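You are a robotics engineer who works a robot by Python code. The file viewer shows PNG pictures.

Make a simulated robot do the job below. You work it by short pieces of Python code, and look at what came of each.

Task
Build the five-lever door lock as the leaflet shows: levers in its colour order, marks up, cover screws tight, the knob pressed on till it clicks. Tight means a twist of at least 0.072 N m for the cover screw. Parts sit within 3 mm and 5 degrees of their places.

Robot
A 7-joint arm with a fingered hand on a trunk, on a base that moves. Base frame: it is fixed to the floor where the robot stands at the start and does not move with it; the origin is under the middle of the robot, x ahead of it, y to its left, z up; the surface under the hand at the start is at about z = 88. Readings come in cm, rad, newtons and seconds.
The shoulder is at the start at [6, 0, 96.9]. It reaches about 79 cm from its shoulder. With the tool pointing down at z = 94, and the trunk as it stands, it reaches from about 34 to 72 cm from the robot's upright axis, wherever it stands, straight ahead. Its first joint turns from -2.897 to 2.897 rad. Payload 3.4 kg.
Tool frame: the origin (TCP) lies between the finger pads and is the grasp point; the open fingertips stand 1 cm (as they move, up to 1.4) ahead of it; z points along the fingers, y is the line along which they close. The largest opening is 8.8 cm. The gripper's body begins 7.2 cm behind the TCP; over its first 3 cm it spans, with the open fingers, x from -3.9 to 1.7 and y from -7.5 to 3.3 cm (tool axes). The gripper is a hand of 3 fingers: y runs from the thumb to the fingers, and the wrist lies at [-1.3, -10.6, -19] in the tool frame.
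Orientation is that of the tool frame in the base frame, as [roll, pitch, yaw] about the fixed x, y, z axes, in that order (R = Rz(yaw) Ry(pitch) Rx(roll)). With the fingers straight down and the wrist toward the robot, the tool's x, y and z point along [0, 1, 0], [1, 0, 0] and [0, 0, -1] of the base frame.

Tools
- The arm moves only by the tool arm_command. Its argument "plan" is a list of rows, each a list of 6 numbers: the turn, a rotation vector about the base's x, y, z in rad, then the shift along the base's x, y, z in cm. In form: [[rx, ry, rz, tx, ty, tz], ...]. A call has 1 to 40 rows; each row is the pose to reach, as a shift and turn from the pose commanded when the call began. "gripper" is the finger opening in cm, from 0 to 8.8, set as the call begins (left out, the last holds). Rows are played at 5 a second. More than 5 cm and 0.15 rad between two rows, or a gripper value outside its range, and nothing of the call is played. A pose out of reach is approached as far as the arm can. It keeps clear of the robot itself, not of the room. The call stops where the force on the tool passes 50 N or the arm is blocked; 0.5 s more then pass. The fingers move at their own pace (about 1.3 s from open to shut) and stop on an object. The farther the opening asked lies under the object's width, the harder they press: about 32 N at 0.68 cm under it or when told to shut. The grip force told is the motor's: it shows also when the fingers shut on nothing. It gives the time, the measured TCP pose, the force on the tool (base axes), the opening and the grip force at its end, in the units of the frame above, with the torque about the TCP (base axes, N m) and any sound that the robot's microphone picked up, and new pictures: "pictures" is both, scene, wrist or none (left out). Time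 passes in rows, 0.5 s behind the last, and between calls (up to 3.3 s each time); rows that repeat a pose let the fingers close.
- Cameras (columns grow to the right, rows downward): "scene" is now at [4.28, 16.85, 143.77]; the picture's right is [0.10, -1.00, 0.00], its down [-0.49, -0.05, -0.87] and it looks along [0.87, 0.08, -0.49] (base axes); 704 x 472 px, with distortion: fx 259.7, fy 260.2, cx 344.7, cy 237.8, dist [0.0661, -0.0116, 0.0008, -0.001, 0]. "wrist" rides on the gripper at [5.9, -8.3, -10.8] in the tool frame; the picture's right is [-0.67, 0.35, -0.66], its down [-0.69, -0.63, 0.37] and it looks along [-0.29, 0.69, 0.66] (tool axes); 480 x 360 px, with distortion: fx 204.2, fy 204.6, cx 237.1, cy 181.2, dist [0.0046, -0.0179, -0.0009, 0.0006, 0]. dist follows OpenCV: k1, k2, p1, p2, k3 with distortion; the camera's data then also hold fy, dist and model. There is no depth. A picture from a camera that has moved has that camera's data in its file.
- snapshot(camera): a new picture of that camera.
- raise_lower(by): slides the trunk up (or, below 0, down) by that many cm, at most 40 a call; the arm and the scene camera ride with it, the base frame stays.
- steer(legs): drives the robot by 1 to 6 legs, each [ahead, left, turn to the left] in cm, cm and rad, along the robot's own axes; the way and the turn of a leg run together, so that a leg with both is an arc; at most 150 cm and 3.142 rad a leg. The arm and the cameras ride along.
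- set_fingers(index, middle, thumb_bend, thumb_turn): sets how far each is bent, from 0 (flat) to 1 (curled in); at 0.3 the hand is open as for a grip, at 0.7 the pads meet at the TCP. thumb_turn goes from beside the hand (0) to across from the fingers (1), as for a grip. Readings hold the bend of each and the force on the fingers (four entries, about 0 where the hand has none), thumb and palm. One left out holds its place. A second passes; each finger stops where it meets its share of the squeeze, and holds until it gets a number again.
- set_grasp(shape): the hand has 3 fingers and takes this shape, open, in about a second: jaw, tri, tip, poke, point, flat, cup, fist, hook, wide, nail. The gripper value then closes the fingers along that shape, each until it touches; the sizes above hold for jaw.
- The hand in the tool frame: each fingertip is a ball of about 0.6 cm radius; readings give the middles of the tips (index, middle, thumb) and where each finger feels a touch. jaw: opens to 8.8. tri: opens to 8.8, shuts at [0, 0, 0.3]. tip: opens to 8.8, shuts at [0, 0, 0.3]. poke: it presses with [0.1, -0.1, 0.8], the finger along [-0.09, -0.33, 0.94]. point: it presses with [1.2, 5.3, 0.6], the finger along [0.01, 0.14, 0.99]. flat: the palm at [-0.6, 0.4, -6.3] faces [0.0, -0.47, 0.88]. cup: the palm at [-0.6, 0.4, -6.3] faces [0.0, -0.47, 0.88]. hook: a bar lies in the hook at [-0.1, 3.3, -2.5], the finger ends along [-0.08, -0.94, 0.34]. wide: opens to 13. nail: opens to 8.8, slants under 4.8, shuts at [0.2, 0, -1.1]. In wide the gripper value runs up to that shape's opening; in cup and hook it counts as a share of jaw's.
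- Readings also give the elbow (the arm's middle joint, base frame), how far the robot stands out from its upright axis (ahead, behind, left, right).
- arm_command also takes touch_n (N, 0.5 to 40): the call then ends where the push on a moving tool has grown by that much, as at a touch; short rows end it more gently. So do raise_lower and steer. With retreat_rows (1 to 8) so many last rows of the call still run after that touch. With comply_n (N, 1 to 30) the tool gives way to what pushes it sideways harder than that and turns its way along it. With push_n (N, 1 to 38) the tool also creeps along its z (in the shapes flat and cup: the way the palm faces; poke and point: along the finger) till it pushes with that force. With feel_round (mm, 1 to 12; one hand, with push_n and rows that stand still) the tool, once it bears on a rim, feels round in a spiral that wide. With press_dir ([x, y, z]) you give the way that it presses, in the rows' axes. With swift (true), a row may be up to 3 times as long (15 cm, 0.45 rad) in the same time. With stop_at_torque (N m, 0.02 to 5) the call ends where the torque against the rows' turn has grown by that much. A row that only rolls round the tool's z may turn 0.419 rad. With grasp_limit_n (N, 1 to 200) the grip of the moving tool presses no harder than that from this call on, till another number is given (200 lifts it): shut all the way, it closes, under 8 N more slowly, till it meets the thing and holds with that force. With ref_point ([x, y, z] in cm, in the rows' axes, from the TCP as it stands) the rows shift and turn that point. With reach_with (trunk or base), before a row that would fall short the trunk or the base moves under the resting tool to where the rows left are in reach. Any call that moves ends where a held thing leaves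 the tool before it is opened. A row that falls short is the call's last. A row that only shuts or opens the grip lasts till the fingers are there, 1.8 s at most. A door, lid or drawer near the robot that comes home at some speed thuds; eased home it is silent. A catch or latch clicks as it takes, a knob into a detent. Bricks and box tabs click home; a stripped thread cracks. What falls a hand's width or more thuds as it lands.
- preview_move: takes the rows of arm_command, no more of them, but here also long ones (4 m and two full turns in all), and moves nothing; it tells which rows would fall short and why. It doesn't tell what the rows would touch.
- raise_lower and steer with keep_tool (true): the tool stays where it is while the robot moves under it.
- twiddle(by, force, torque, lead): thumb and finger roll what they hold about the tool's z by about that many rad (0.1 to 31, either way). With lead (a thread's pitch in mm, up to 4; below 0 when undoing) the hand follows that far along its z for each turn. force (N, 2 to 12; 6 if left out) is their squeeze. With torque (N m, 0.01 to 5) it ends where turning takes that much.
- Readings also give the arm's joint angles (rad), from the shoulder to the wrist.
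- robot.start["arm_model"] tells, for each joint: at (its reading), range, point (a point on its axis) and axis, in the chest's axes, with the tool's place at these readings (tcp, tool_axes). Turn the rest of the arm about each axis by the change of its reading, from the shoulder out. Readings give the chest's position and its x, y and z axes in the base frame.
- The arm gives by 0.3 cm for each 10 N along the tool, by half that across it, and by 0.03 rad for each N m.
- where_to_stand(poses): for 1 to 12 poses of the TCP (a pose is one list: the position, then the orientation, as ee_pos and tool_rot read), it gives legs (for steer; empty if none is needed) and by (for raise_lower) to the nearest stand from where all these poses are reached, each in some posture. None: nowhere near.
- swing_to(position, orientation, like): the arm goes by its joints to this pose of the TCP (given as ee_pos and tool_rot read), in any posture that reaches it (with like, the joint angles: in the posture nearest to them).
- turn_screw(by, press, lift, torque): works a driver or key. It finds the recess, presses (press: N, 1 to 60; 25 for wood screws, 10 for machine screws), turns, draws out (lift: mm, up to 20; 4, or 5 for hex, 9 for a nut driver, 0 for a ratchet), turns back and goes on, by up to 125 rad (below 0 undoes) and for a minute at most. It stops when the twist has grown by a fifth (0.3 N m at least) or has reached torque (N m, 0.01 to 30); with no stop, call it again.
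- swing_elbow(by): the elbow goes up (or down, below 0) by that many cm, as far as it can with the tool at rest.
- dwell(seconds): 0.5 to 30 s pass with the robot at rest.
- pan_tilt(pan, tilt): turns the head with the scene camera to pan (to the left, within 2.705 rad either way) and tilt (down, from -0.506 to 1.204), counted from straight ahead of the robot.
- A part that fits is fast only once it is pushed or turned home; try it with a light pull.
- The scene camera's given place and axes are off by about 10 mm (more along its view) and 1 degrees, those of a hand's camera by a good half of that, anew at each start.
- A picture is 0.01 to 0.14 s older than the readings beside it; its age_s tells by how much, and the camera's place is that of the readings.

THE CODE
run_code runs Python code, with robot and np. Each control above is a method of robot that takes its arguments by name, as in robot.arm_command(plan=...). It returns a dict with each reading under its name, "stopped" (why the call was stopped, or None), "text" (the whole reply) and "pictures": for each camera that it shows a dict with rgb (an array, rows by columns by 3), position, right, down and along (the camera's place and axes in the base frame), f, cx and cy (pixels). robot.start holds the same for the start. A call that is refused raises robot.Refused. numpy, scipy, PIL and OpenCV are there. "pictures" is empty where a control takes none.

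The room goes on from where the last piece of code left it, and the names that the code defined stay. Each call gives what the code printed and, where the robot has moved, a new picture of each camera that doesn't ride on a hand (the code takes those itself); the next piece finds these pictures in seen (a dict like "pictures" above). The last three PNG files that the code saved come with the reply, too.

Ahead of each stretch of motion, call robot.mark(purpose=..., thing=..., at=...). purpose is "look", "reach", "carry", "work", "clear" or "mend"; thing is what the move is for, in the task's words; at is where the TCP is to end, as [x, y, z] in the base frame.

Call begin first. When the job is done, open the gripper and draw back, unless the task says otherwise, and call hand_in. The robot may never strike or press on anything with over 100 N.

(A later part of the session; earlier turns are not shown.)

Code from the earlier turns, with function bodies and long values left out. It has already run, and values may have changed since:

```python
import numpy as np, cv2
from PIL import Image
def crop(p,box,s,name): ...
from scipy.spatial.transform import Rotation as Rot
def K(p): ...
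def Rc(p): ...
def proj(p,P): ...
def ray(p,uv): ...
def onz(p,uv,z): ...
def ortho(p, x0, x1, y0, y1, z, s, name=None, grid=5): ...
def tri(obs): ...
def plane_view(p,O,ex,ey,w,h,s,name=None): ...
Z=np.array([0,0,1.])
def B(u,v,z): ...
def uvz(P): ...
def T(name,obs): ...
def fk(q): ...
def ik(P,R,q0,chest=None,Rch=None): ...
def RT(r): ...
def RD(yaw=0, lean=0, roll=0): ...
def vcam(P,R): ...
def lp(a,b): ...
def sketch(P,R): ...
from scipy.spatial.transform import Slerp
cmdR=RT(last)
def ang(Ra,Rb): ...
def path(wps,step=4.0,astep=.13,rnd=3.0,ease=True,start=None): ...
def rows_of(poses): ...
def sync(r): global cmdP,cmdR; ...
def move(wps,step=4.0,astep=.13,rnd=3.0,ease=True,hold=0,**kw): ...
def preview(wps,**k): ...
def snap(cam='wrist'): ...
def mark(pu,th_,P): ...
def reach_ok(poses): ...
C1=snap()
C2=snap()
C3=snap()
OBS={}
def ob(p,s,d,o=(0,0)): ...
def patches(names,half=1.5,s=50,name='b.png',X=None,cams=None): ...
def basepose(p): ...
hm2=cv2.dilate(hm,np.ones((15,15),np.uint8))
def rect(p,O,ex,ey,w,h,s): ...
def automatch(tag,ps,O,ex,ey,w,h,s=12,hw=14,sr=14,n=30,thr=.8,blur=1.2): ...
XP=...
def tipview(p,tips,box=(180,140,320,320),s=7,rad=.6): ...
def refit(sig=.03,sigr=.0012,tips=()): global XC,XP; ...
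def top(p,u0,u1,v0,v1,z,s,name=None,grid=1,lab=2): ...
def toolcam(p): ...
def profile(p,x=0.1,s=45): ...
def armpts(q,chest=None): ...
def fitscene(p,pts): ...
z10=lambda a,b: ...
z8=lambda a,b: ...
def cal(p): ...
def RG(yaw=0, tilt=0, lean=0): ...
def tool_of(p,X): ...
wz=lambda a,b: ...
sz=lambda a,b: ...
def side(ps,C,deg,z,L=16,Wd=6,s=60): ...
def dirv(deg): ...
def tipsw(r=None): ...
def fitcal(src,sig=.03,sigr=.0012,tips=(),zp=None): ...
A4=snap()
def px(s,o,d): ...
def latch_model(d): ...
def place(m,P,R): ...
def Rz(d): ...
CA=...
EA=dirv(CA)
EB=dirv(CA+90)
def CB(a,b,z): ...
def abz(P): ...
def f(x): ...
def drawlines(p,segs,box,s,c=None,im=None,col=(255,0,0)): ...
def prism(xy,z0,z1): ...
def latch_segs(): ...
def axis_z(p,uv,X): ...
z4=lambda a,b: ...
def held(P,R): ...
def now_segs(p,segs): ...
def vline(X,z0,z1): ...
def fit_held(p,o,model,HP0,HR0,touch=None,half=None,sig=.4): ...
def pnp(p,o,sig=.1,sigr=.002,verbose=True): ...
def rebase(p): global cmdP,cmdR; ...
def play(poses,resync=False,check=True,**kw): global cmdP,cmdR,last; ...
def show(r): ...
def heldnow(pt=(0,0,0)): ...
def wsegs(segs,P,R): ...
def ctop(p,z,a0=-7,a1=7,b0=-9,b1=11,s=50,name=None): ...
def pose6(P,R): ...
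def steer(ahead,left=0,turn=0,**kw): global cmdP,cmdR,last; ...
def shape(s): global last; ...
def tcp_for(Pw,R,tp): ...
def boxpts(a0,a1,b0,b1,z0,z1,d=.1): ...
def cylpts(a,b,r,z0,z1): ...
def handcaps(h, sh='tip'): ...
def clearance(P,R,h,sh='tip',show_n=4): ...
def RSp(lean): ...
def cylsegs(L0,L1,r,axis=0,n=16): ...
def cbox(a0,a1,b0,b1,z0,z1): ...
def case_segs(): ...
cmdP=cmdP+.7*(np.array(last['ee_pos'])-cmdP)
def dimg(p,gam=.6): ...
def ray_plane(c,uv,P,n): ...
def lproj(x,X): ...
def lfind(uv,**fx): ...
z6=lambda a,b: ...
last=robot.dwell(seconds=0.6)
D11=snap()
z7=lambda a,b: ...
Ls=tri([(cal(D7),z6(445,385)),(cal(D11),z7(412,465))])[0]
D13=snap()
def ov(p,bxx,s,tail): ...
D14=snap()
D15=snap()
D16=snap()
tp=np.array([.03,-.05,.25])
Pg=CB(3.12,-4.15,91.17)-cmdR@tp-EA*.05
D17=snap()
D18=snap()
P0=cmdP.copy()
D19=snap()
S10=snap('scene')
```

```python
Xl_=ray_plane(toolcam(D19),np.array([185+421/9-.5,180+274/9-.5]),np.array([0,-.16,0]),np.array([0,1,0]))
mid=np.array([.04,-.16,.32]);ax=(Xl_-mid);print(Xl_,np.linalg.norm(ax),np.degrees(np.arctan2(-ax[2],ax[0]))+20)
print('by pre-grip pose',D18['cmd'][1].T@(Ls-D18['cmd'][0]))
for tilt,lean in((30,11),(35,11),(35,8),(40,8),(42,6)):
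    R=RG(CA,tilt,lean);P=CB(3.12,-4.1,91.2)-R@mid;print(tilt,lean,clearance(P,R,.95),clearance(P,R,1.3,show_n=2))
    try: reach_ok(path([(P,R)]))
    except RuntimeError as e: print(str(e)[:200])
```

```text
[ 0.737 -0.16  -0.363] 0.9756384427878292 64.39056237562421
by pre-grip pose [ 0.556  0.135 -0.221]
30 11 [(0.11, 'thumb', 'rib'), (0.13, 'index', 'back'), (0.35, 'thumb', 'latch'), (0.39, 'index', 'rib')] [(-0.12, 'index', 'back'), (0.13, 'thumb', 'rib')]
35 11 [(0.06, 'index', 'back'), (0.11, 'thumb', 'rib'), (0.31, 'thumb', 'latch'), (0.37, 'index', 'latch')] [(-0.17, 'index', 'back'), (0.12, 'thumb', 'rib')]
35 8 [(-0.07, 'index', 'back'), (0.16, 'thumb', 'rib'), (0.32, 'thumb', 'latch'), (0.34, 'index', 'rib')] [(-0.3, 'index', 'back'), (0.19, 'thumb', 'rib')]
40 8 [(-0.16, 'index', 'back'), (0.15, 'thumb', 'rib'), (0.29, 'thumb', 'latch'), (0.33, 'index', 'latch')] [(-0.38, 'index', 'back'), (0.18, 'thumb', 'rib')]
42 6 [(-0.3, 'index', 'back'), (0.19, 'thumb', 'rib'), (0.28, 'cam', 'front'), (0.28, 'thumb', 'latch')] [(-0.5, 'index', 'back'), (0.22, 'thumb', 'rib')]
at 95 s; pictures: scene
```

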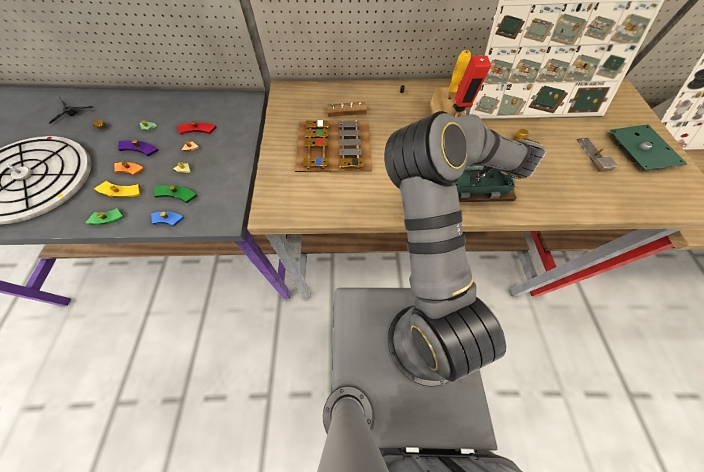

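```python
def gray(p):
    if 'g' not in p: p['g']=cv2.GaussianBlur(cv2.cvtColor(p['rgb'],cv2.COLOR_RGB2GRAY).astype(np.float32),(0,0),.6)
    return p['g']
DEAD=set()
def automeas(p,hw=8,sr=7,thr=.72,maxang=28):
    c=cal(p);o={};g=gray(p);gx,gy=np.meshgrid(np.arange(-hw,hw+1),np.arange(-hw,hw+1))
    for k in XP:
        if k in DEAD or k.startswith('lf') or k not in OBS: continue
        X=XP[k];uv=proj(c,X);a=hw+sr+1
        if not(a<uv[0]<479-a and a<uv[1]<359-a) or hm2[int(uv[1]),int(uv[0])]: continue
        v=X-c['position'];v/=np.linalg.norm(v);cand=[]
        for i,(q,quv) in OBS[k].items():
            if q is p or q.get('cam')!='wrist': continue
            w_=X-cal(q)['position'];dist=np.linalg.norm(w_);cand.append((np.degrees(np.arccos(np.clip(v@w_/dist,-1,1)))+8*abs(np.log(dist/np.linalg.norm(X-c['position']))),i))
        if not cand or min(cand,key=lambda t:t[0])[0]>maxang: continue
        q,quv=OBS[k][min(cand,key=lambda t:t[0])[1]];cq=cal(q);u0=np.round(uv).astype(int)
        n=Z*.7-v*.5;n/=np.linalg.norm(n)
        pix=np.stack([gx+u0[0],gy+u0[1]],-1).reshape(-1,1,2).astype(float)
        nn=cv2.undistortPoints(pix,K(c),np.array(c['dist'])).reshape(-1,2);d=np.c_[nn,np.ones(len(nn))]@Rc(c)
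        Pw=c['position']+d*(((X-c['position'])@n)/(d@n))[:,None]
        m=(proj(cq,Pw)+(quv-proj(cq,X))).reshape(gx.shape+(2,)).astype(np.float32)
        if m.min()<0 or m[...,0].max()>479 or m[...,1].max()>359: continue
        t=cv2.remap(gray(q),m[...,0],m[...,1],cv2.INTER_CUBIC);a=hw+sr
        cc=cv2.matchTemplate(g[u0[1]-a:u0[1]+a+1,u0[0]-a:u0[0]+a+1],t,cv2.TM_CCOEFF_NORMED);_,mx,_,(cx,cy)=cv2.minMaxLoc(cc)
        if mx<thr or min(cx,cy)==0 or max(cx,cy)==2*sr: continue
        dx=.5*(cc[cy,cx-1]-cc[cy,cx+1])/(cc[cy,cx-1]-2*mx+cc[cy,cx+1]);dy=.5*(cc[cy-1,cx]-cc[cy+1,cx])/(cc[cy-1,cx]-2*mx+cc[cy+1,cx])
        o[k]=uv+[cx-sr+dx,cy-sr+dy]
    return o
def locate(p,add=True,verbose=True):
    p['fix']=((p['ee']+p['cmd'][0])/2,p['cmd'][1]);o=automeas(p)
    if len(o)<3: print('few landmarks',list(o));return o
    pnp(p,o,verbose=False);good={k:v for k,v in o.items() if np.linalg.norm(proj(cal(p),XP[k])-v)<1.6}
    if len(good)>=3: pnp(p,good,verbose=False)
    rms=np.sqrt(np.mean([np.sum((proj(cal(p),XP[k])-v)**2) for k,v in good.items()]))
    if verbose: print('located',len(good),'/',len(o),'rms %.2f'%rms,'vs cmd',uvz(p['fix'][0]-p['cmd'][0]),'vs ee',uvz(p['fix'][0]-p['ee']),'rot',np.round(np.degrees(uvz(Rot.from_matrix(p['fix'][1]@p['cmd'][1].T).as_rotvec())),2),list(good))
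    if add:
        for k,v in good.items(): OBS[k][p['id']]=(p,v)
    return good
DEAD|={'ltipb','ltipt'}
for p in(D13,D14,D18,D19): locate(p,add=False)
rebase(D19)
R=RG(CA,35,13);P=CB(3.12,-4.1,91.6)-R@mid;print(clearance(P,R,.95),clearance(P-Z*.2,R,1.25))
move([(P,R)],step=1,astep=.07)
D20=snap();locate(D20,add=False);print(last['fingertips'],abz(D20['fix'][0]+D20['fix'][1]@mid))
crop(dimg(D20,.5),(170,160,290,280),8,'a.png')
```

```text
located 10 / 12 rms 0.72 vs cmd [ 0.149 -0.074  0.012] vs ee [-0.046 -0.033 -0.009] rot [ 0.08  0.11 -0.01] ['bBL', 'pinL', 'pinP', 'stFRt', 'leafBL', 'pinB', 'bdBL', 'wMc', 'wMd', 'wBb']
located 5 / 5 rms 0.51 vs cmd [ 0.106 -0.117  0.084] vs ee [0.011 0.027 0.084] rot [ 0.15  0.04 -0.08] ['bBL', 'pinL', 'stFRt', 'leafBL', 'pinB']
located 5 / 5 rms 0.57 vs cmd [ 0.119 -0.086  0.003] vs ee [0.108 0.034 0.093] rot [ 0.1   0.12 -0.05] ['bBL', 'pinL', 'stFRt', 'leafBL', 'pinB']
located 4 / 4 rms 0.63 vs cmd [ 0.188 -0.119 -0.013] vs ee [ 0.101 -0.087 -0.033] rot [ 0.1   0.21 -0.1 ] ['bBL', 'pinL', 'stFRt', 'leafBL']
[(0.28, 'index', 'back'), (0.43, 'thumb', 'latch'), (0.48, 'thumb', 'rib'), (0.51, 'thumb', 'pinP')] [(0.01, 'index', 'back'), (0.26, 'thumb', 'rib'), (0.28, 'thumb', 'pinP'), (0.5, 'thumb', 'latch')]
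t 96.6 uvz [66.196 -2.127 91.87 ] rot [-34.9 -13.   -3.3] F [-0.3  0.4 -0.4] M [ 0.03 -0.02  0.  ] w 0.45 g 8.2 ff [8.1, 0.0, 0.0, 0.1, 8.1, 0.0]
   > touch: [[0.1, 0.5, 0.42], -, [-0.07, -0.64, 0.34]]
   ee-cmd [-0.1    0.056 -0.044]
located 3 / 4 rms 0.89 vs cmd [-0.057  0.021  0.099] vs ee [ 0.043 -0.035  0.143] rot [-0.08 -0.07  0.06] ['bBL', 'pinL', 'leafBL']
[[0.09, 0.76, 0.39], [-0.7, -0.22, -4.95], [-0.02, -1.1, 0.16]] [ 3.064 -4.079 91.7  ]
at 97 s; pictures: scene, a.png
```

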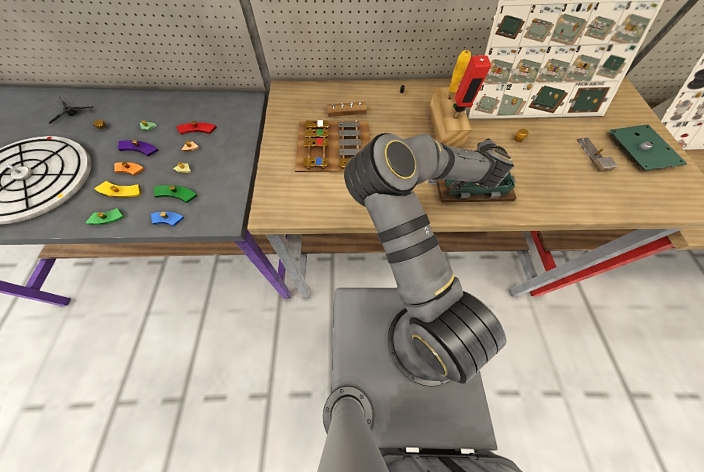

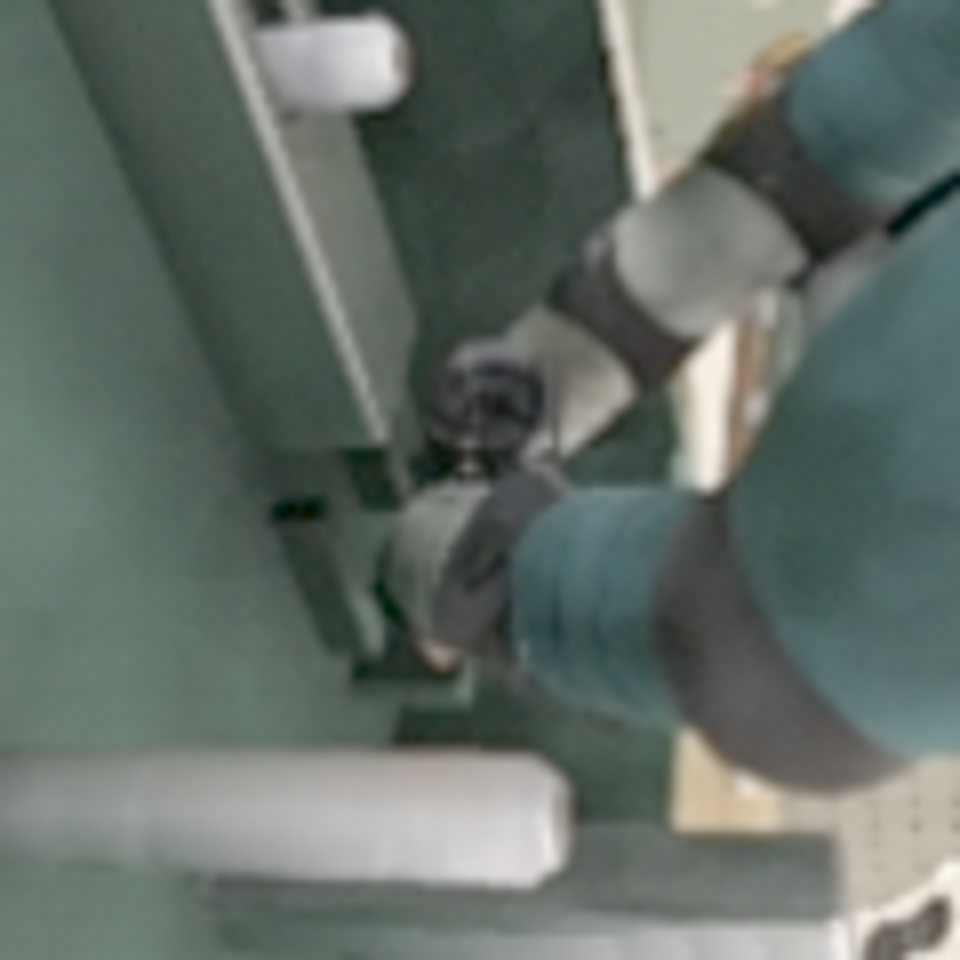

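```python
move([(cmdP-Z*.38+EA*.03,cmdR)],step=.13,ease=False,touch_n=2.5)
D21=snap()
up=-cmdR[:,2]*.55+Z*.5
mark('clear','spring',cmdP+up*4)
P0=cmdP.copy();R0=cmdR.copy();R1=RG(CA,22,10)
play([(P0,R0),(P0+up*.1,R0),(P0+up*.9,R0),(P0+up*2.4,Slerp([0,1],Rot.from_matrix([R0,R1]))(.5).as_matrix()),(P0+up*4,R1)],gripper=1.25)
D22=snap();locate(D22,add=False)
Image.fromarray(np.hstack([drawlines(dimg(p,.5),[],(160,170,270,290),7) for p in(D21,D22)])).save('a.png')
ctop(dimg(D22,.5),90.58,1,5.5,-7.5,-1,150,'b.png');
```

```text
t 97.7 uvz [66.176 -2.185 91.52 ] rot [-34.9 -13.1  -3.2] F [-1.1 -1.7  2. ] M [ 0.02  0.01 -0.01] w 0.45 g 8.5 ff [8.1, 0.1, 0.1, 0.0, 8.3, 0.0]
   > touch: [[0.01, 0.47, 0.44], -, [-0.02, -0.54, 0.26]]
   ee-cmd [-0.15  -0.002 -0.014]
t 100.1 uvz [65.934 -1.025 95.3  ] rot [-21.9 -10.3  -0.8] F [-0.3  0.7 -1.1] M [ 0.   -0.05 -0.01] w 1.33 g 0.1 ff [0.0, 0.0, 0.0, 0.1, 0.0, 0.0]
   ee-cmd [ 0.032 -0.098  0.01 ]
located 8 / 10 rms 0.70 vs cmd [0.003 0.045 0.069] vs ee [-0.03   0.143  0.059] rot [ 0.1  -0.26  0.15] ['pinL', 'pinP', 'leafBL', 'pinB', 'bdBL', 'wMa', 'wMb', 'wMd']
at 100 s; pictures: scene, a.png, b.png
```

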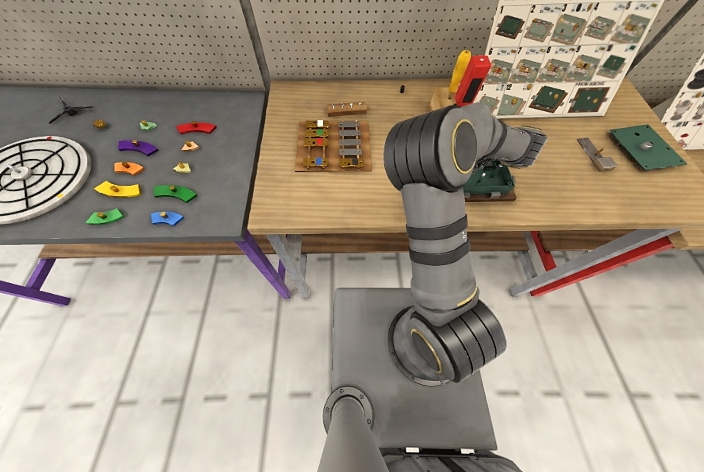

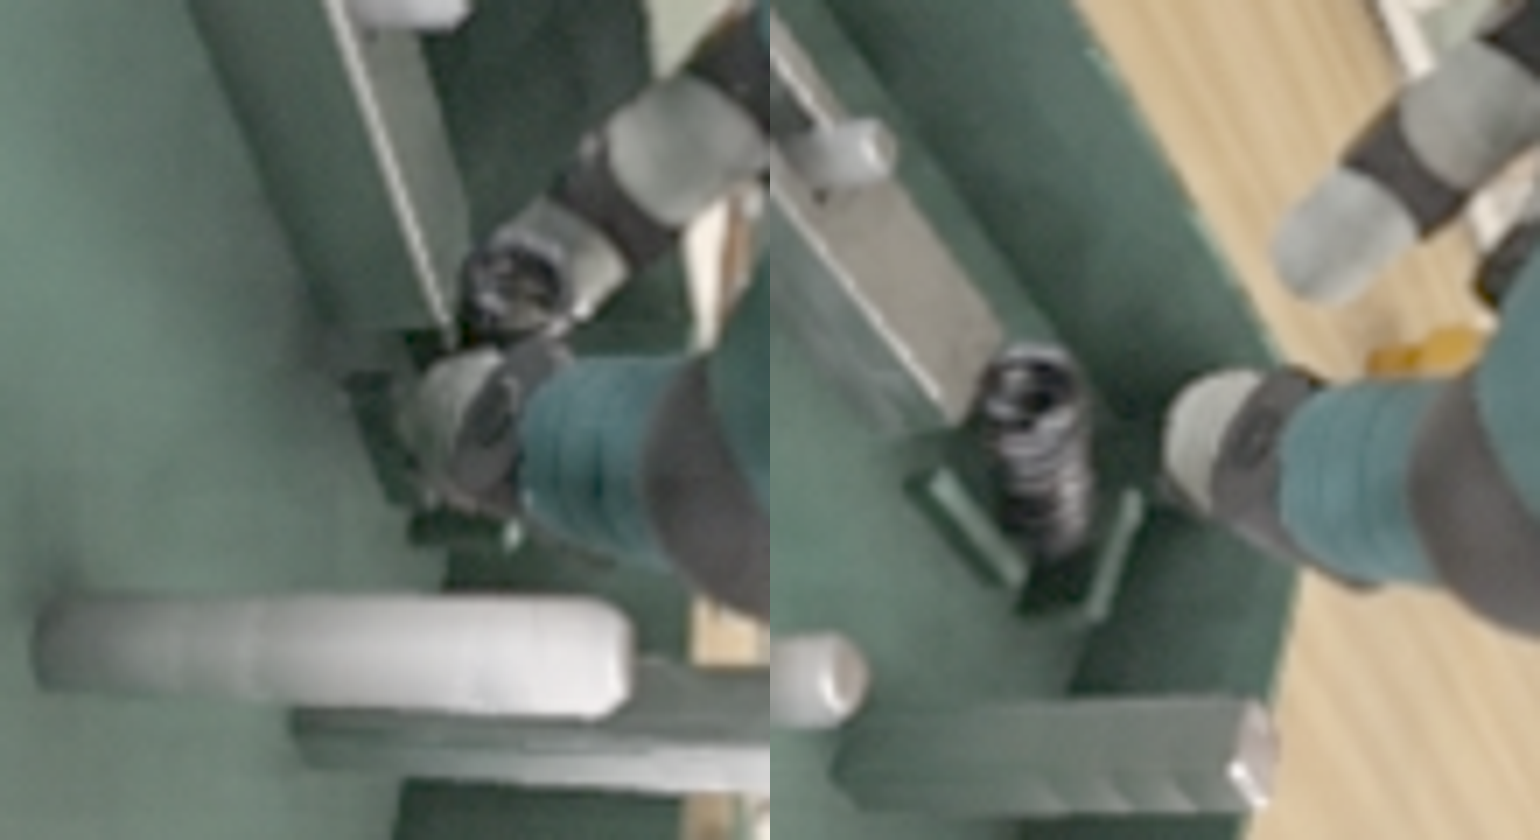

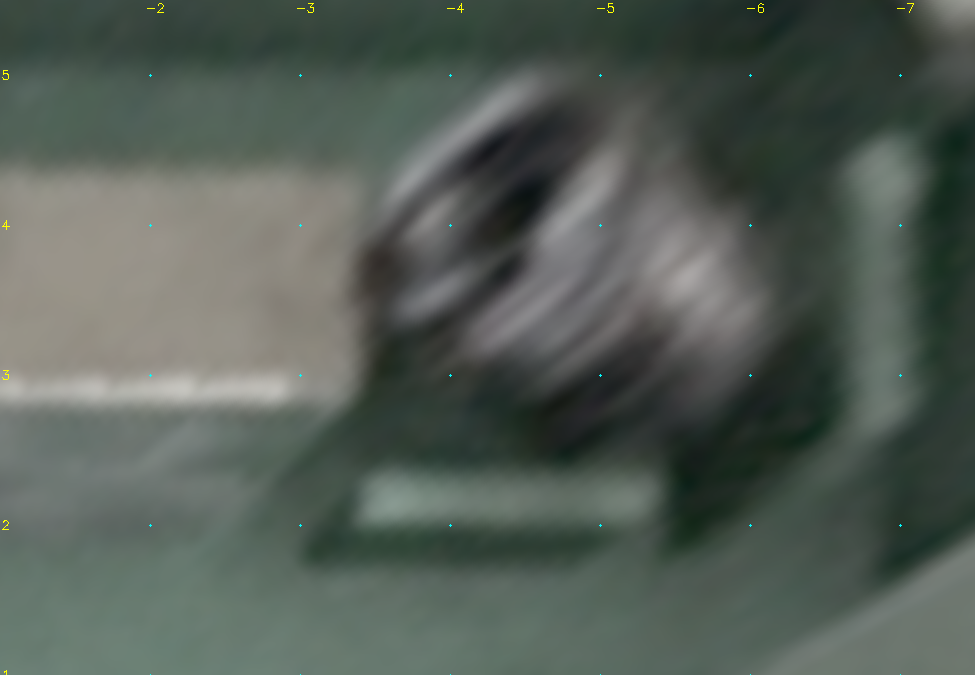

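```python
cmdP=D22['fix'][0].copy()
Lc=ray_plane(cal(D22),np.array([196.6,225.2]),CB(3.12,0,0),EA);print('apparent left end',abz(Lc))
R=RG(CA,20,11);Pg=CB(3.07,-4.1,91.18)-R@tp
mark('mend','spring',Pg)
move([(Pg+Z*1.5+EB*.3,R)],gripper=1.45,step=1.5)
move([(Pg,R)],step=.3,ease=False,touch_n=3)
D23=snap();locate(D23,add=False)
play([(cmdP,cmdR)]*2,gripper=0,grasp_limit_n=8);print(last['fingertips'])
D24=snap()
Image.fromarray(np.hstack([drawlines(dimg(p,.5),[],(185,180,270,270),9) for p in(D23,D24)])).save('a.png')
```

```text
apparent left end [ 3.12  -3.229 91.559]
t 101.4 uvz [66.071 -1.861 92.87 ] rot [-19.7 -10.9  -1.2] F [-0.6 -0.5  0.1] M [-0.03 -0.02 -0.01] w 1.35 g 0.1 ff [0.1, 0.0, 0.0, 0.1, 0.0, 0.0]
   ee-cmd [-0.083  0.117 -0.06 ]
t 103.0 uvz [66.096 -2.12  91.37 ] rot [-19.9 -10.9  -1.1] F [-0.8 -0.4  0.1] M [-0.01  0.04 -0.01] w 1.35 g 0.0 ff [0.0, 0.0, 0.1, 0.0, 0.1, 0.1]
   ee-cmd [-0.062  0.159 -0.06 ]
located 5 / 5 rms 0.39 vs cmd [-0.089  0.115 -0.083] vs ee [-0.027 -0.044 -0.023] rot [ 0.07  0.16 -0.15] ['bBL', 'pinL', 'stFRt', 'leafBL', 'pinB']
t 104.1 uvz [66.084 -2.128 91.37 ] rot [-19.9 -10.9  -1.1] F [-0.1 -0.2 -0.5] M [-0.02 -0.01  0.03] w 0.83 g 7.7 ff [7.6, 0.1, 0.0, 0.1, 7.5, 0.1]
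   > mean force: [0.13, -0.24, 0.13]
   > touch: [[-0.02, 0.61, 0.33], -, [-0.02, -0.62, 0.32]]
   ee-cmd [-0.074  0.151 -0.06 ]
[[0.03, 0.81, 0.33], [-0.68, -0.36, -4.42], [-0.02, -0.92, 0.2]]
at 104 s; pictures: scene, a.png
```

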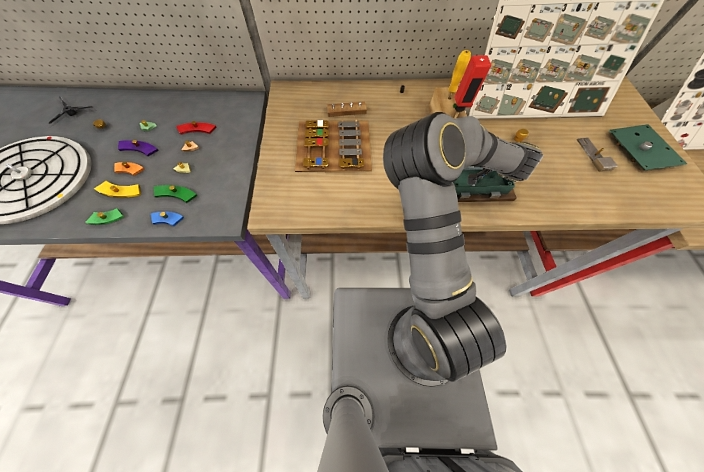

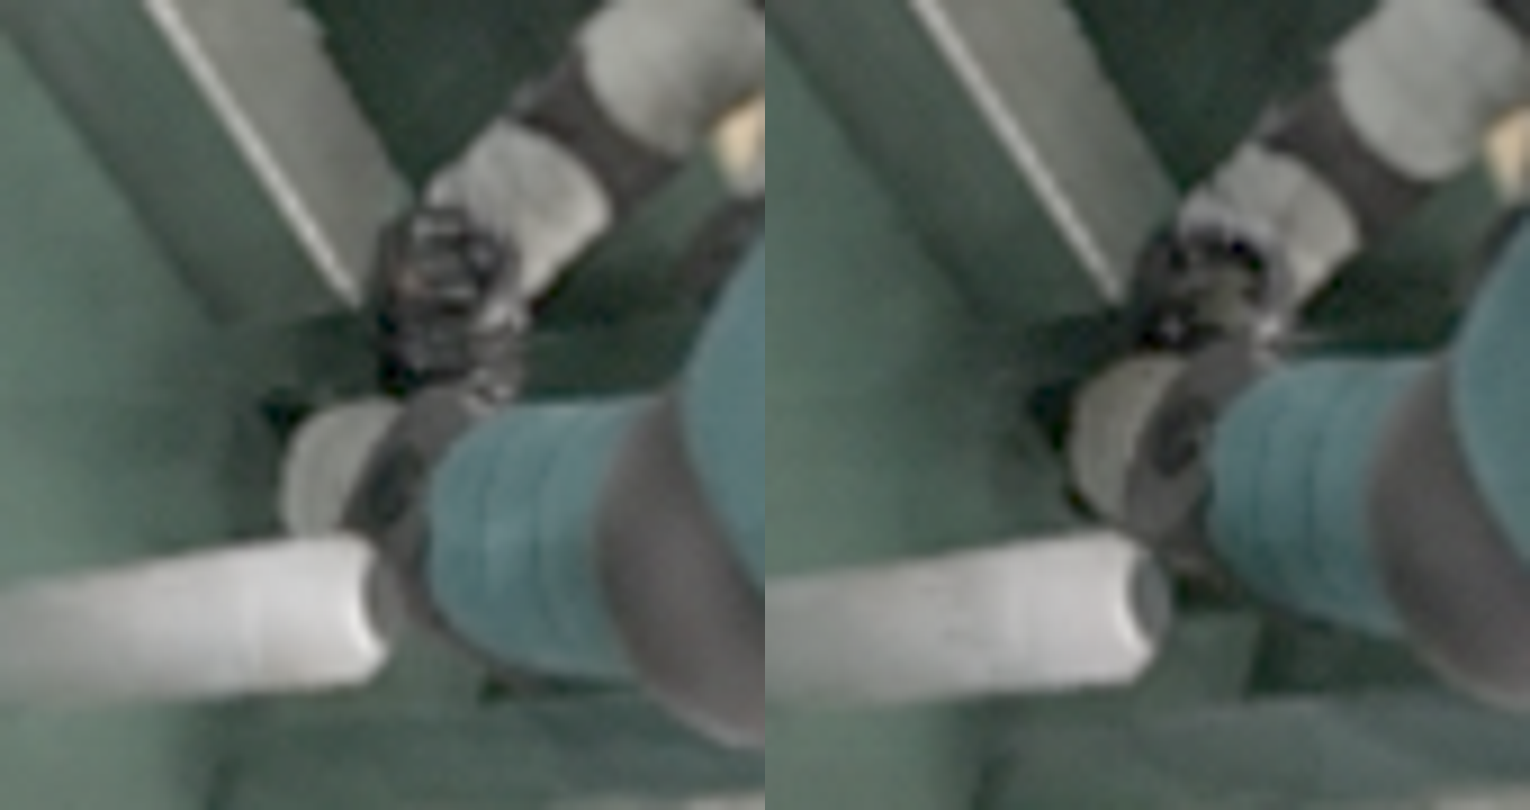

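```python
cmdP=D23['fix'][0].copy()
mid=np.array([0,-.03,.3]);M0=cmdP+cmdR@mid;print(abz(M0))
R=RG(CA,35,13);M1=CB(3.08,abz(M0)[1]-.32,91.55)
move([(M1-R@mid,R)],step=1,astep=.07)
D25=snap()
M2=M1-Z*.36
move([(M2-R@mid,R)],step=.12,ease=False,hold=2)
D26=snap();locate(D26,add=False);print(abz(D26['fix'][0]+D26['fix'][1]@mid))
Image.fromarray(np.hstack([drawlines(dimg(p,.5),[],(205,185,261,265),9) for p in(D24,D25,D26)])).save('a.png')
```

```text
[ 3.009 -4.029 91.064]
t 105.7 uvz [66.115 -2.417 91.89 ] rot [-34.8 -13.1  -3.1] F [ 1.1 -0.3 -0.1] M [-0.01  0.01 -0.01] w 0.83 g 8.1 ff [7.7, 0.1, 0.0, 0.1, 7.7, 0.0]
   > touch: [[-0.03, 0.61, 0.24], -, [-0.03, -0.52, 0.38]]
   ee-cmd [-0.027 -0.005  0.094]
t 106.8 uvz [66.059 -2.56  91.65 ] rot [-34.9 -13.   -3.1] F [0.2 0.9 1.4] M [ 0.02 -0.    0.01] w 0.83 g 8.3 ff [8.0, 0.0, 0.0, 0.0, 7.8, 0.1]
   > mean force: [-0.33, 0.37, 0.62]
   > touch: [[0.05, 0.56, 0.2], -, [0.05, -0.41, 0.3]]
   ee-cmd [-0.083 -0.147  0.214]
few landmarks ['pinL', 'leafBL']
[ 3.038 -4.422 91.297]
at 107 s; pictures: scene, a.png
```

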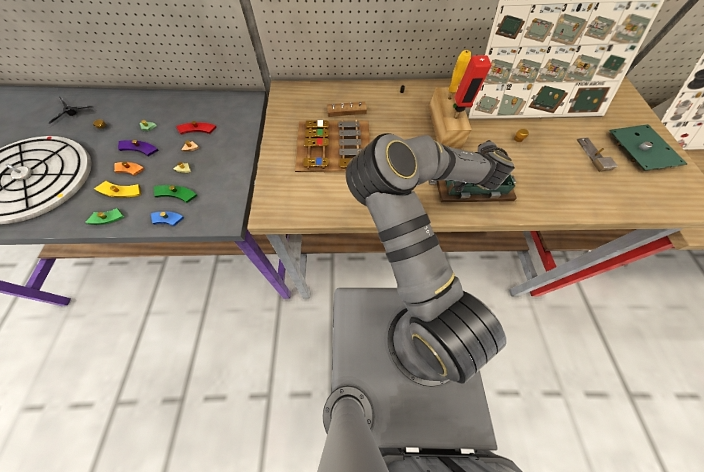

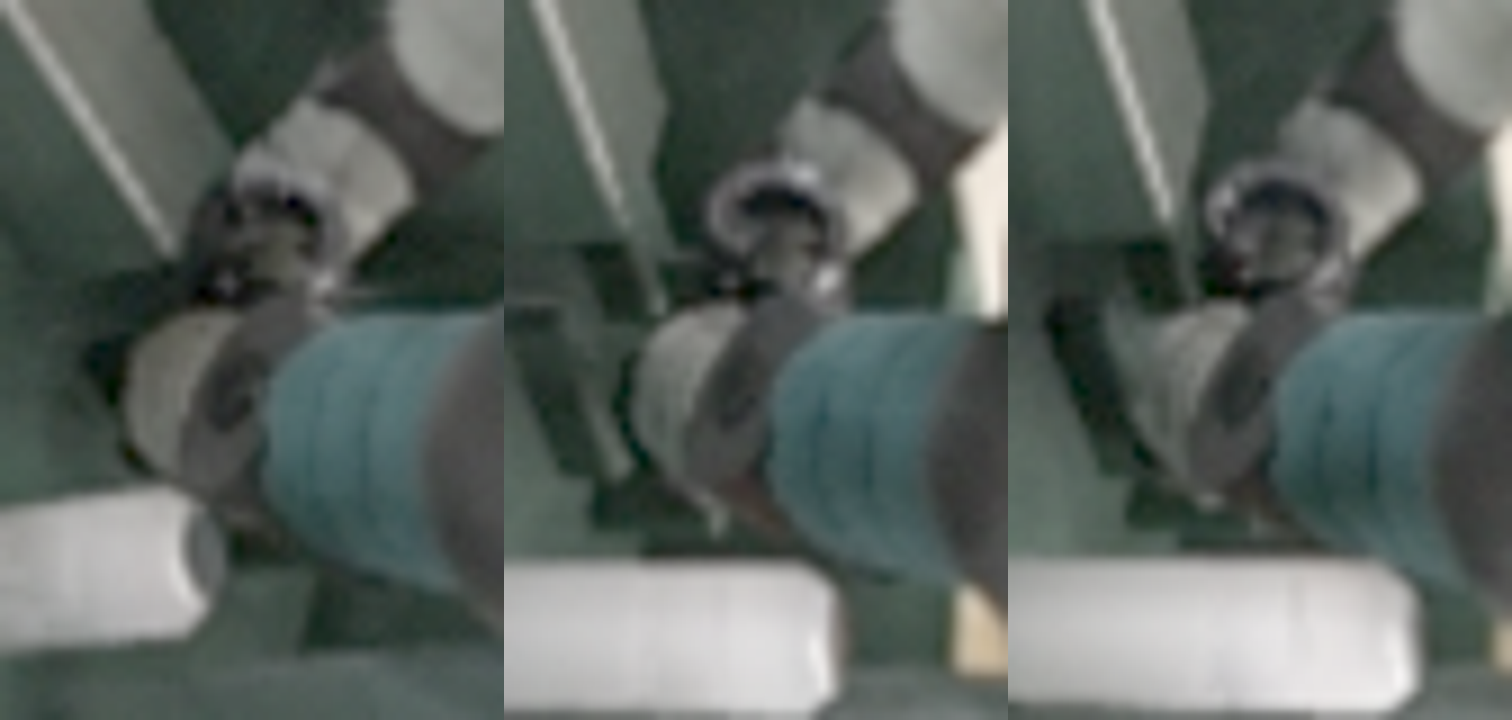

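```python
up=-cmdR[:,2]*.55+Z*.5
mark('clear','spring',cmdP+up*4)
P0=cmdP.copy();R0=cmdR.copy();R1=RG(CA,22,10)
play([(P0,R0),(P0+up*.05,R0),(P0+up*.9,R0),(P0+up*2.4,Slerp([0,1],Rot.from_matrix([R0,R1]))(.5).as_matrix()),(P0+up*4,R1)],gripper=1.35)
D27=snap();locate(D27,add=False)
Image.fromarray(np.hstack([drawlines(dimg(p,.5),[],(160,170,270,290),7) for p in(D22,D27)])).save('a.png')
ctop(dimg(D27,.5),90.58,1,5.5,-7.5,-1,150,'b.png');
```

```text
t 108.8 uvz [65.602 -1.119 95.31 ] rot [-21.8 -10.3  -0.9] F [-0.1  0.5 -0.4] M [-0.01  0.02 -0.02] w 1.39 g 0.0 ff [0.0, 0.0, 0.1, 0.1, 0.0, 0.1]
   ee-cmd [-0.115  0.038  0.118]
located 10 / 12 rms 0.95 vs cmd [-0.03  -0.079  0.16 ] vs ee [ 0.084 -0.118  0.042] rot [ 0.17 -0.11  0.01] ['bBL', 'pinL', 'pinP', 'leafBL', 'pinB', 'bdBL', 'wMa', 'wMb', 'wMd', 'wBb']
at 109 s; pictures: scene, a.png, b.png
```

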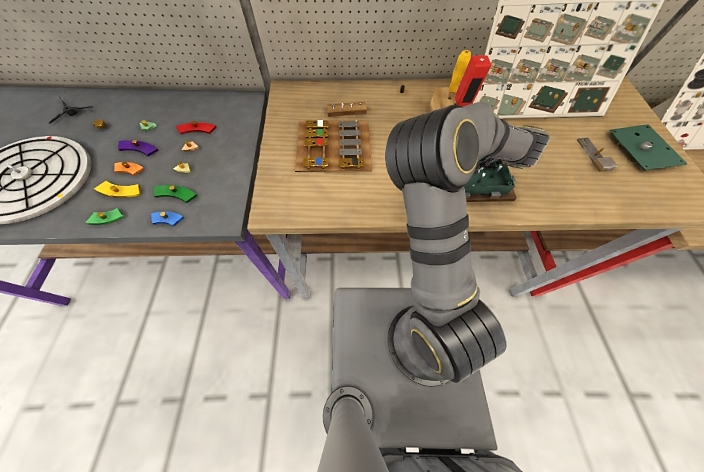

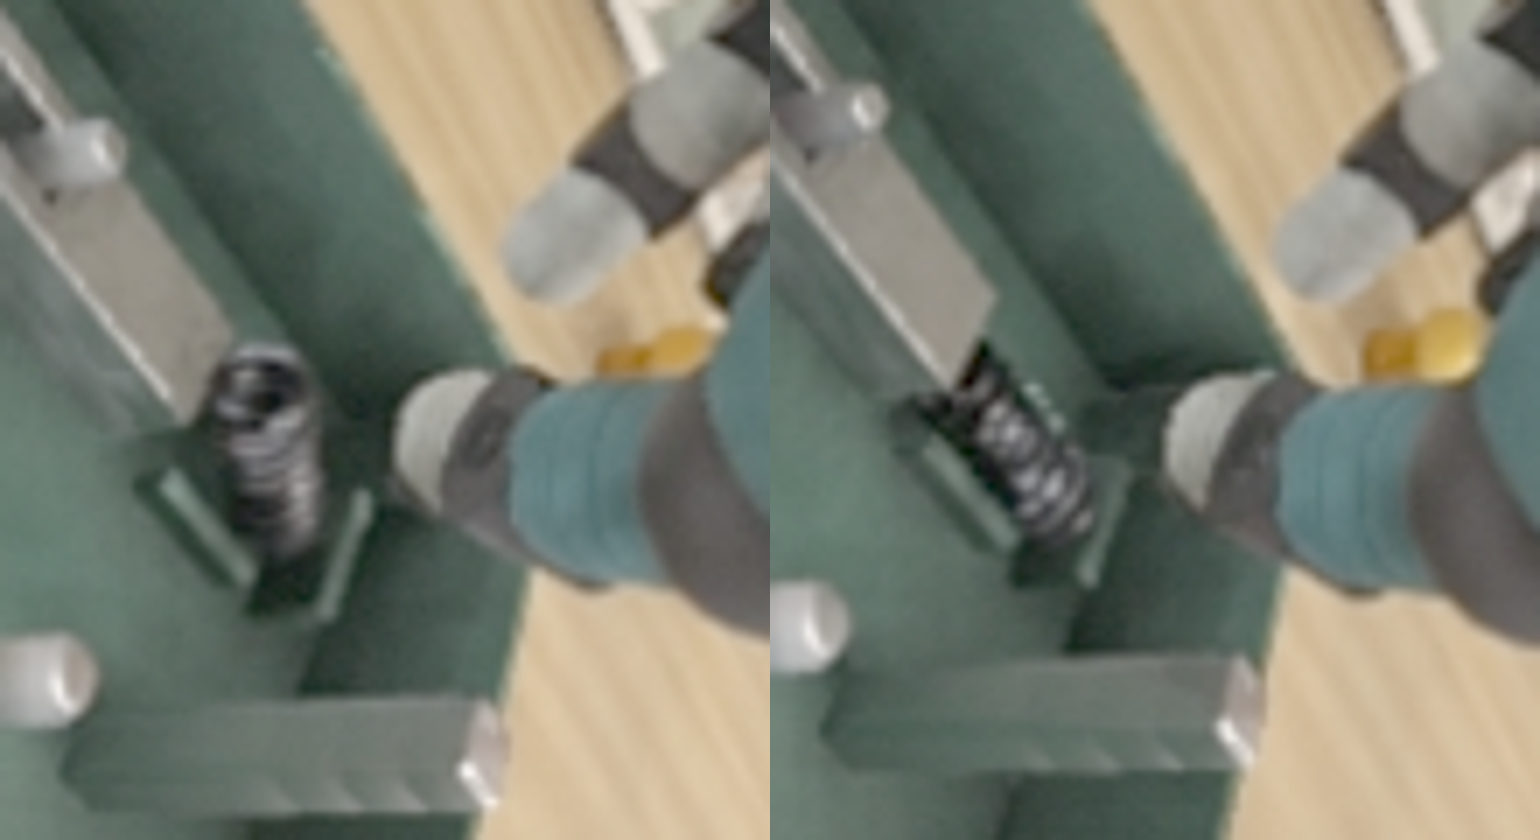

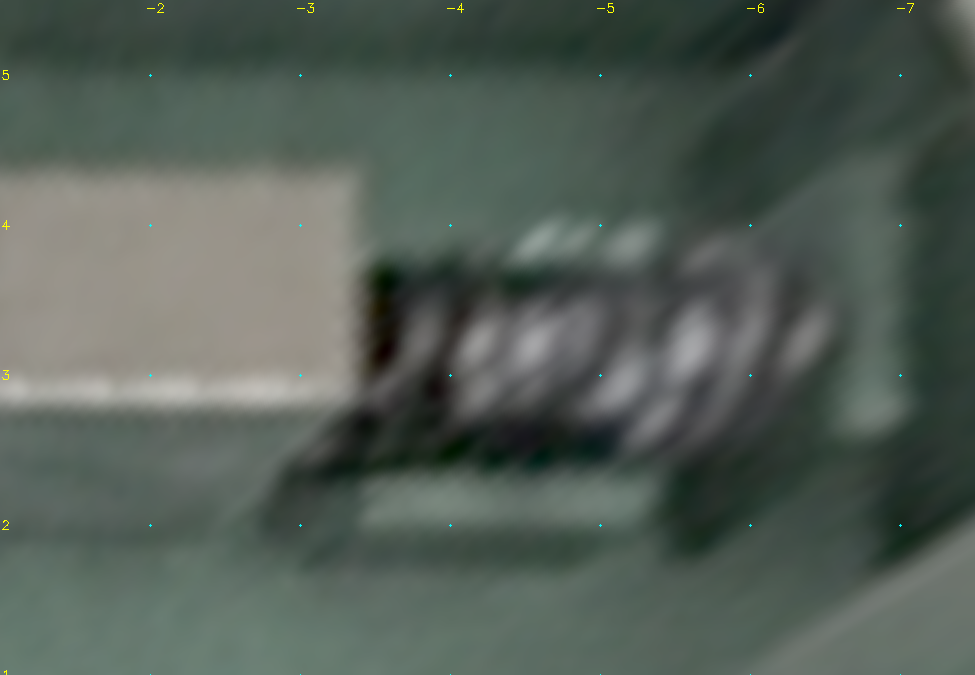

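```python
cmdP=(D27['fix'][0]+D27['cmd'][0])/2
tth=np.array(last['fingertips'][2]);print(tth)
R=RG(CA,18,4);Pa=CB(2.6,10.25,91.0)-R@tth;Pb=CB(2.6,9.5,91.0)-R@tth
print(clearance(Pb,R,1.3))
mark('mend','latch',Pb)
move([(Pa+Z*4.2-EB*.6,R),(Pa,R)],step=3.5,rnd=1.5)
D28=snap();locate(D28,add=False)
move([(Pb,R)],step=.15,ease=False,touch_n=4.5)
D29=snap();locate(D29,add=False)
Image.fromarray(np.vstack([ctop(dimg(p,.7),91.68,0,6,4,12,100) for p in(D28,D29)])).save('b.png')
crop(dimg(D29,.6),(140,140,320,360),5,'a.png')
```

```text
[-0.05 -1.32  0.15]
[(0.41, 'thumb', 'latch'), (0.87, 'index', 'latch'), (1.06, 'index', 'left'), (1.06, 'thumb', 'left')]
t 110.7 uvz [66.712 11.967 91.21 ] rot [-18.   -4.4  -0. ] F [ 0.5 -0.2 -0.6] M [ 0.01  0.05 -0.02] w 1.37 g 0.0 ff [0.1, 0.1, 0.0, 0.1, 0.1, 0.1]
   ee-cmd [-0.061 -0.152 -0.009]
few landmarks ['bBR', 'fol']
t 112.5 uvz [66.734 11.517 91.22 ] rot [-17.9  -4.4   0.1] F [1.  3.  0.3] M [ 0.02  0.02 -0.07] w 1.42 g 0.0 ff [0.0, 0.1, 0.1, 0.0, 3.1, 0.0]
   > touch: [-, -, [-0.21, -1.77, 0.57]]
   ee-cmd [-0.051  0.147  0.001]
few landmarks ['bBR', 'fol']
at 112 s; pictures: scene, b.png, a.png
```

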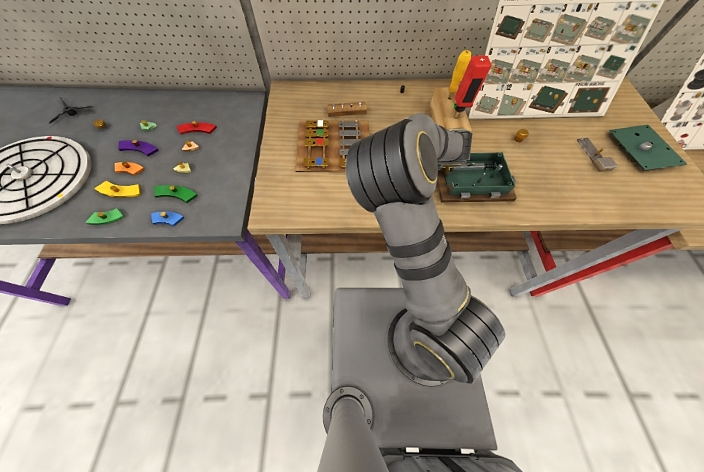

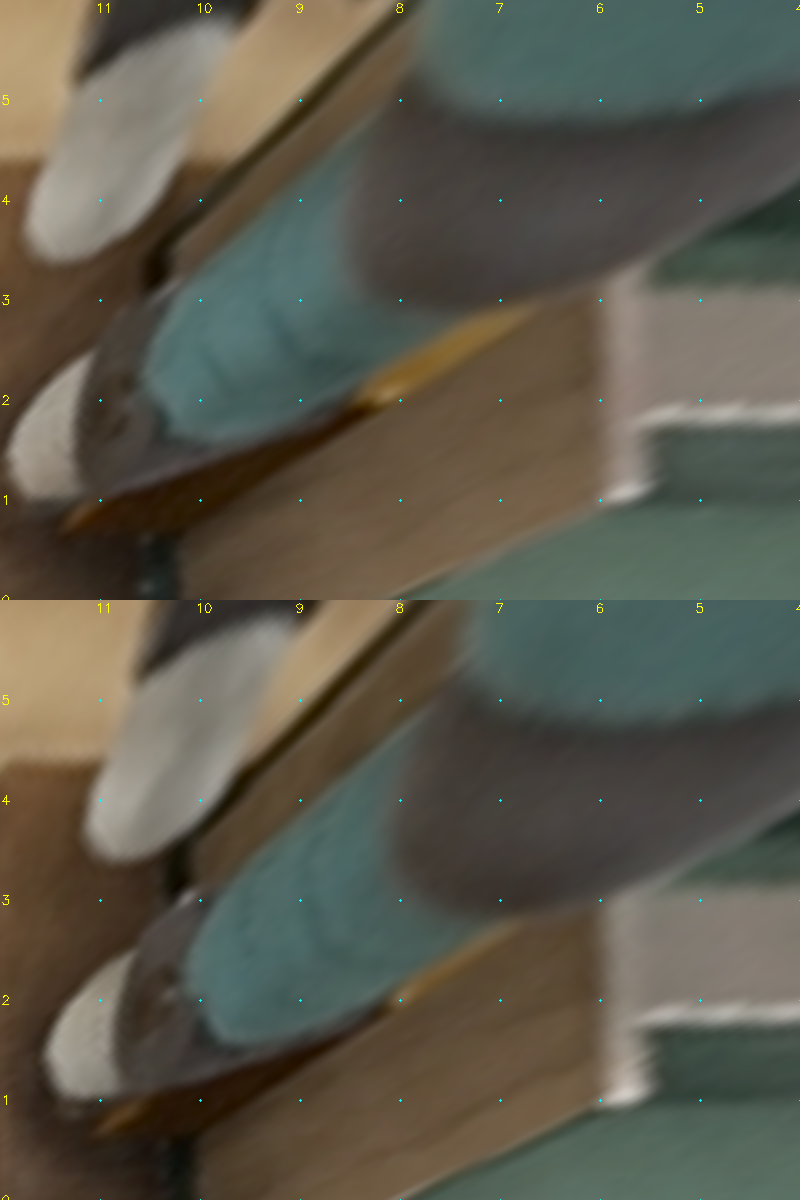

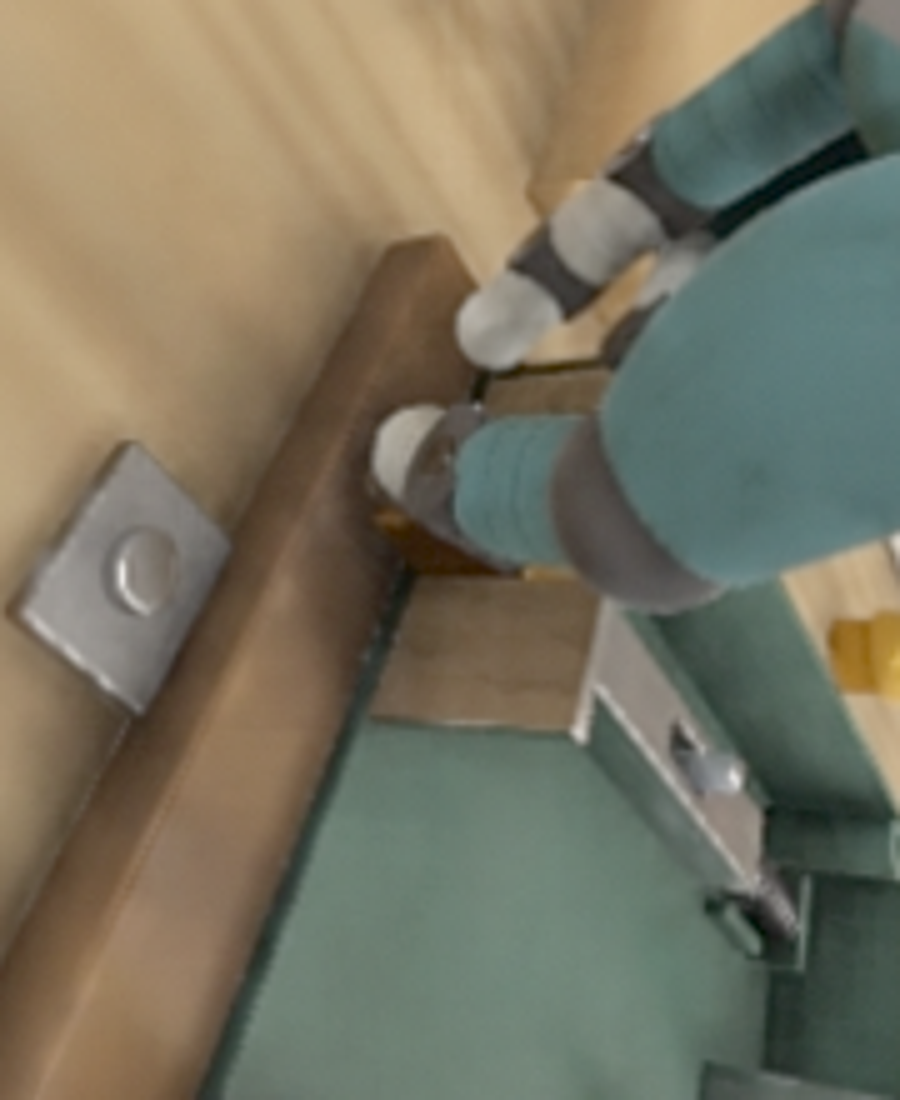

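```python
def around(p,X,half,s):
    uv=proj(cal(p),X);return drawlines(dimg(p,.8),[],(int(uv[0])-half,int(uv[1])-half,int(uv[0])+half,int(uv[1])+half),s)
Fc=XP['fol']-Z*1.0
ps=[C1,C2,C3,A4,D29,D11]
for p in ps: print(p['id'],proj(cal(p),Fc).astype(int),uvz(cal(p)['position']))
Image.fromarray(np.vstack([np.hstack([around(p,Fc,26,9) for p in ps[i:i+3]]) for i in(0,3)])).save('a.png')
Image.fromarray(np.vstack([np.hstack([top(p,73,79.5,12.5,19,z,60) for p in(C1,C3,A4,D29)]) for z in(90.1,89.0,88.05)])).save('b.png')
```

```text
2 [73 32] [ 55.524  -2.525 110.945]
3 [202 118] [ 52.942   2.157 110.778]
4 [207 253] [ 61.587  13.493 111.48 ]
12 [173 119] [ 57.682  13.12  107.632]
54 [228 117] [57.859 19.939 98.817]
35 [189  80] [56.605 15.92  98.47 ]
at 112 s; pictures: a.png, b.png
```

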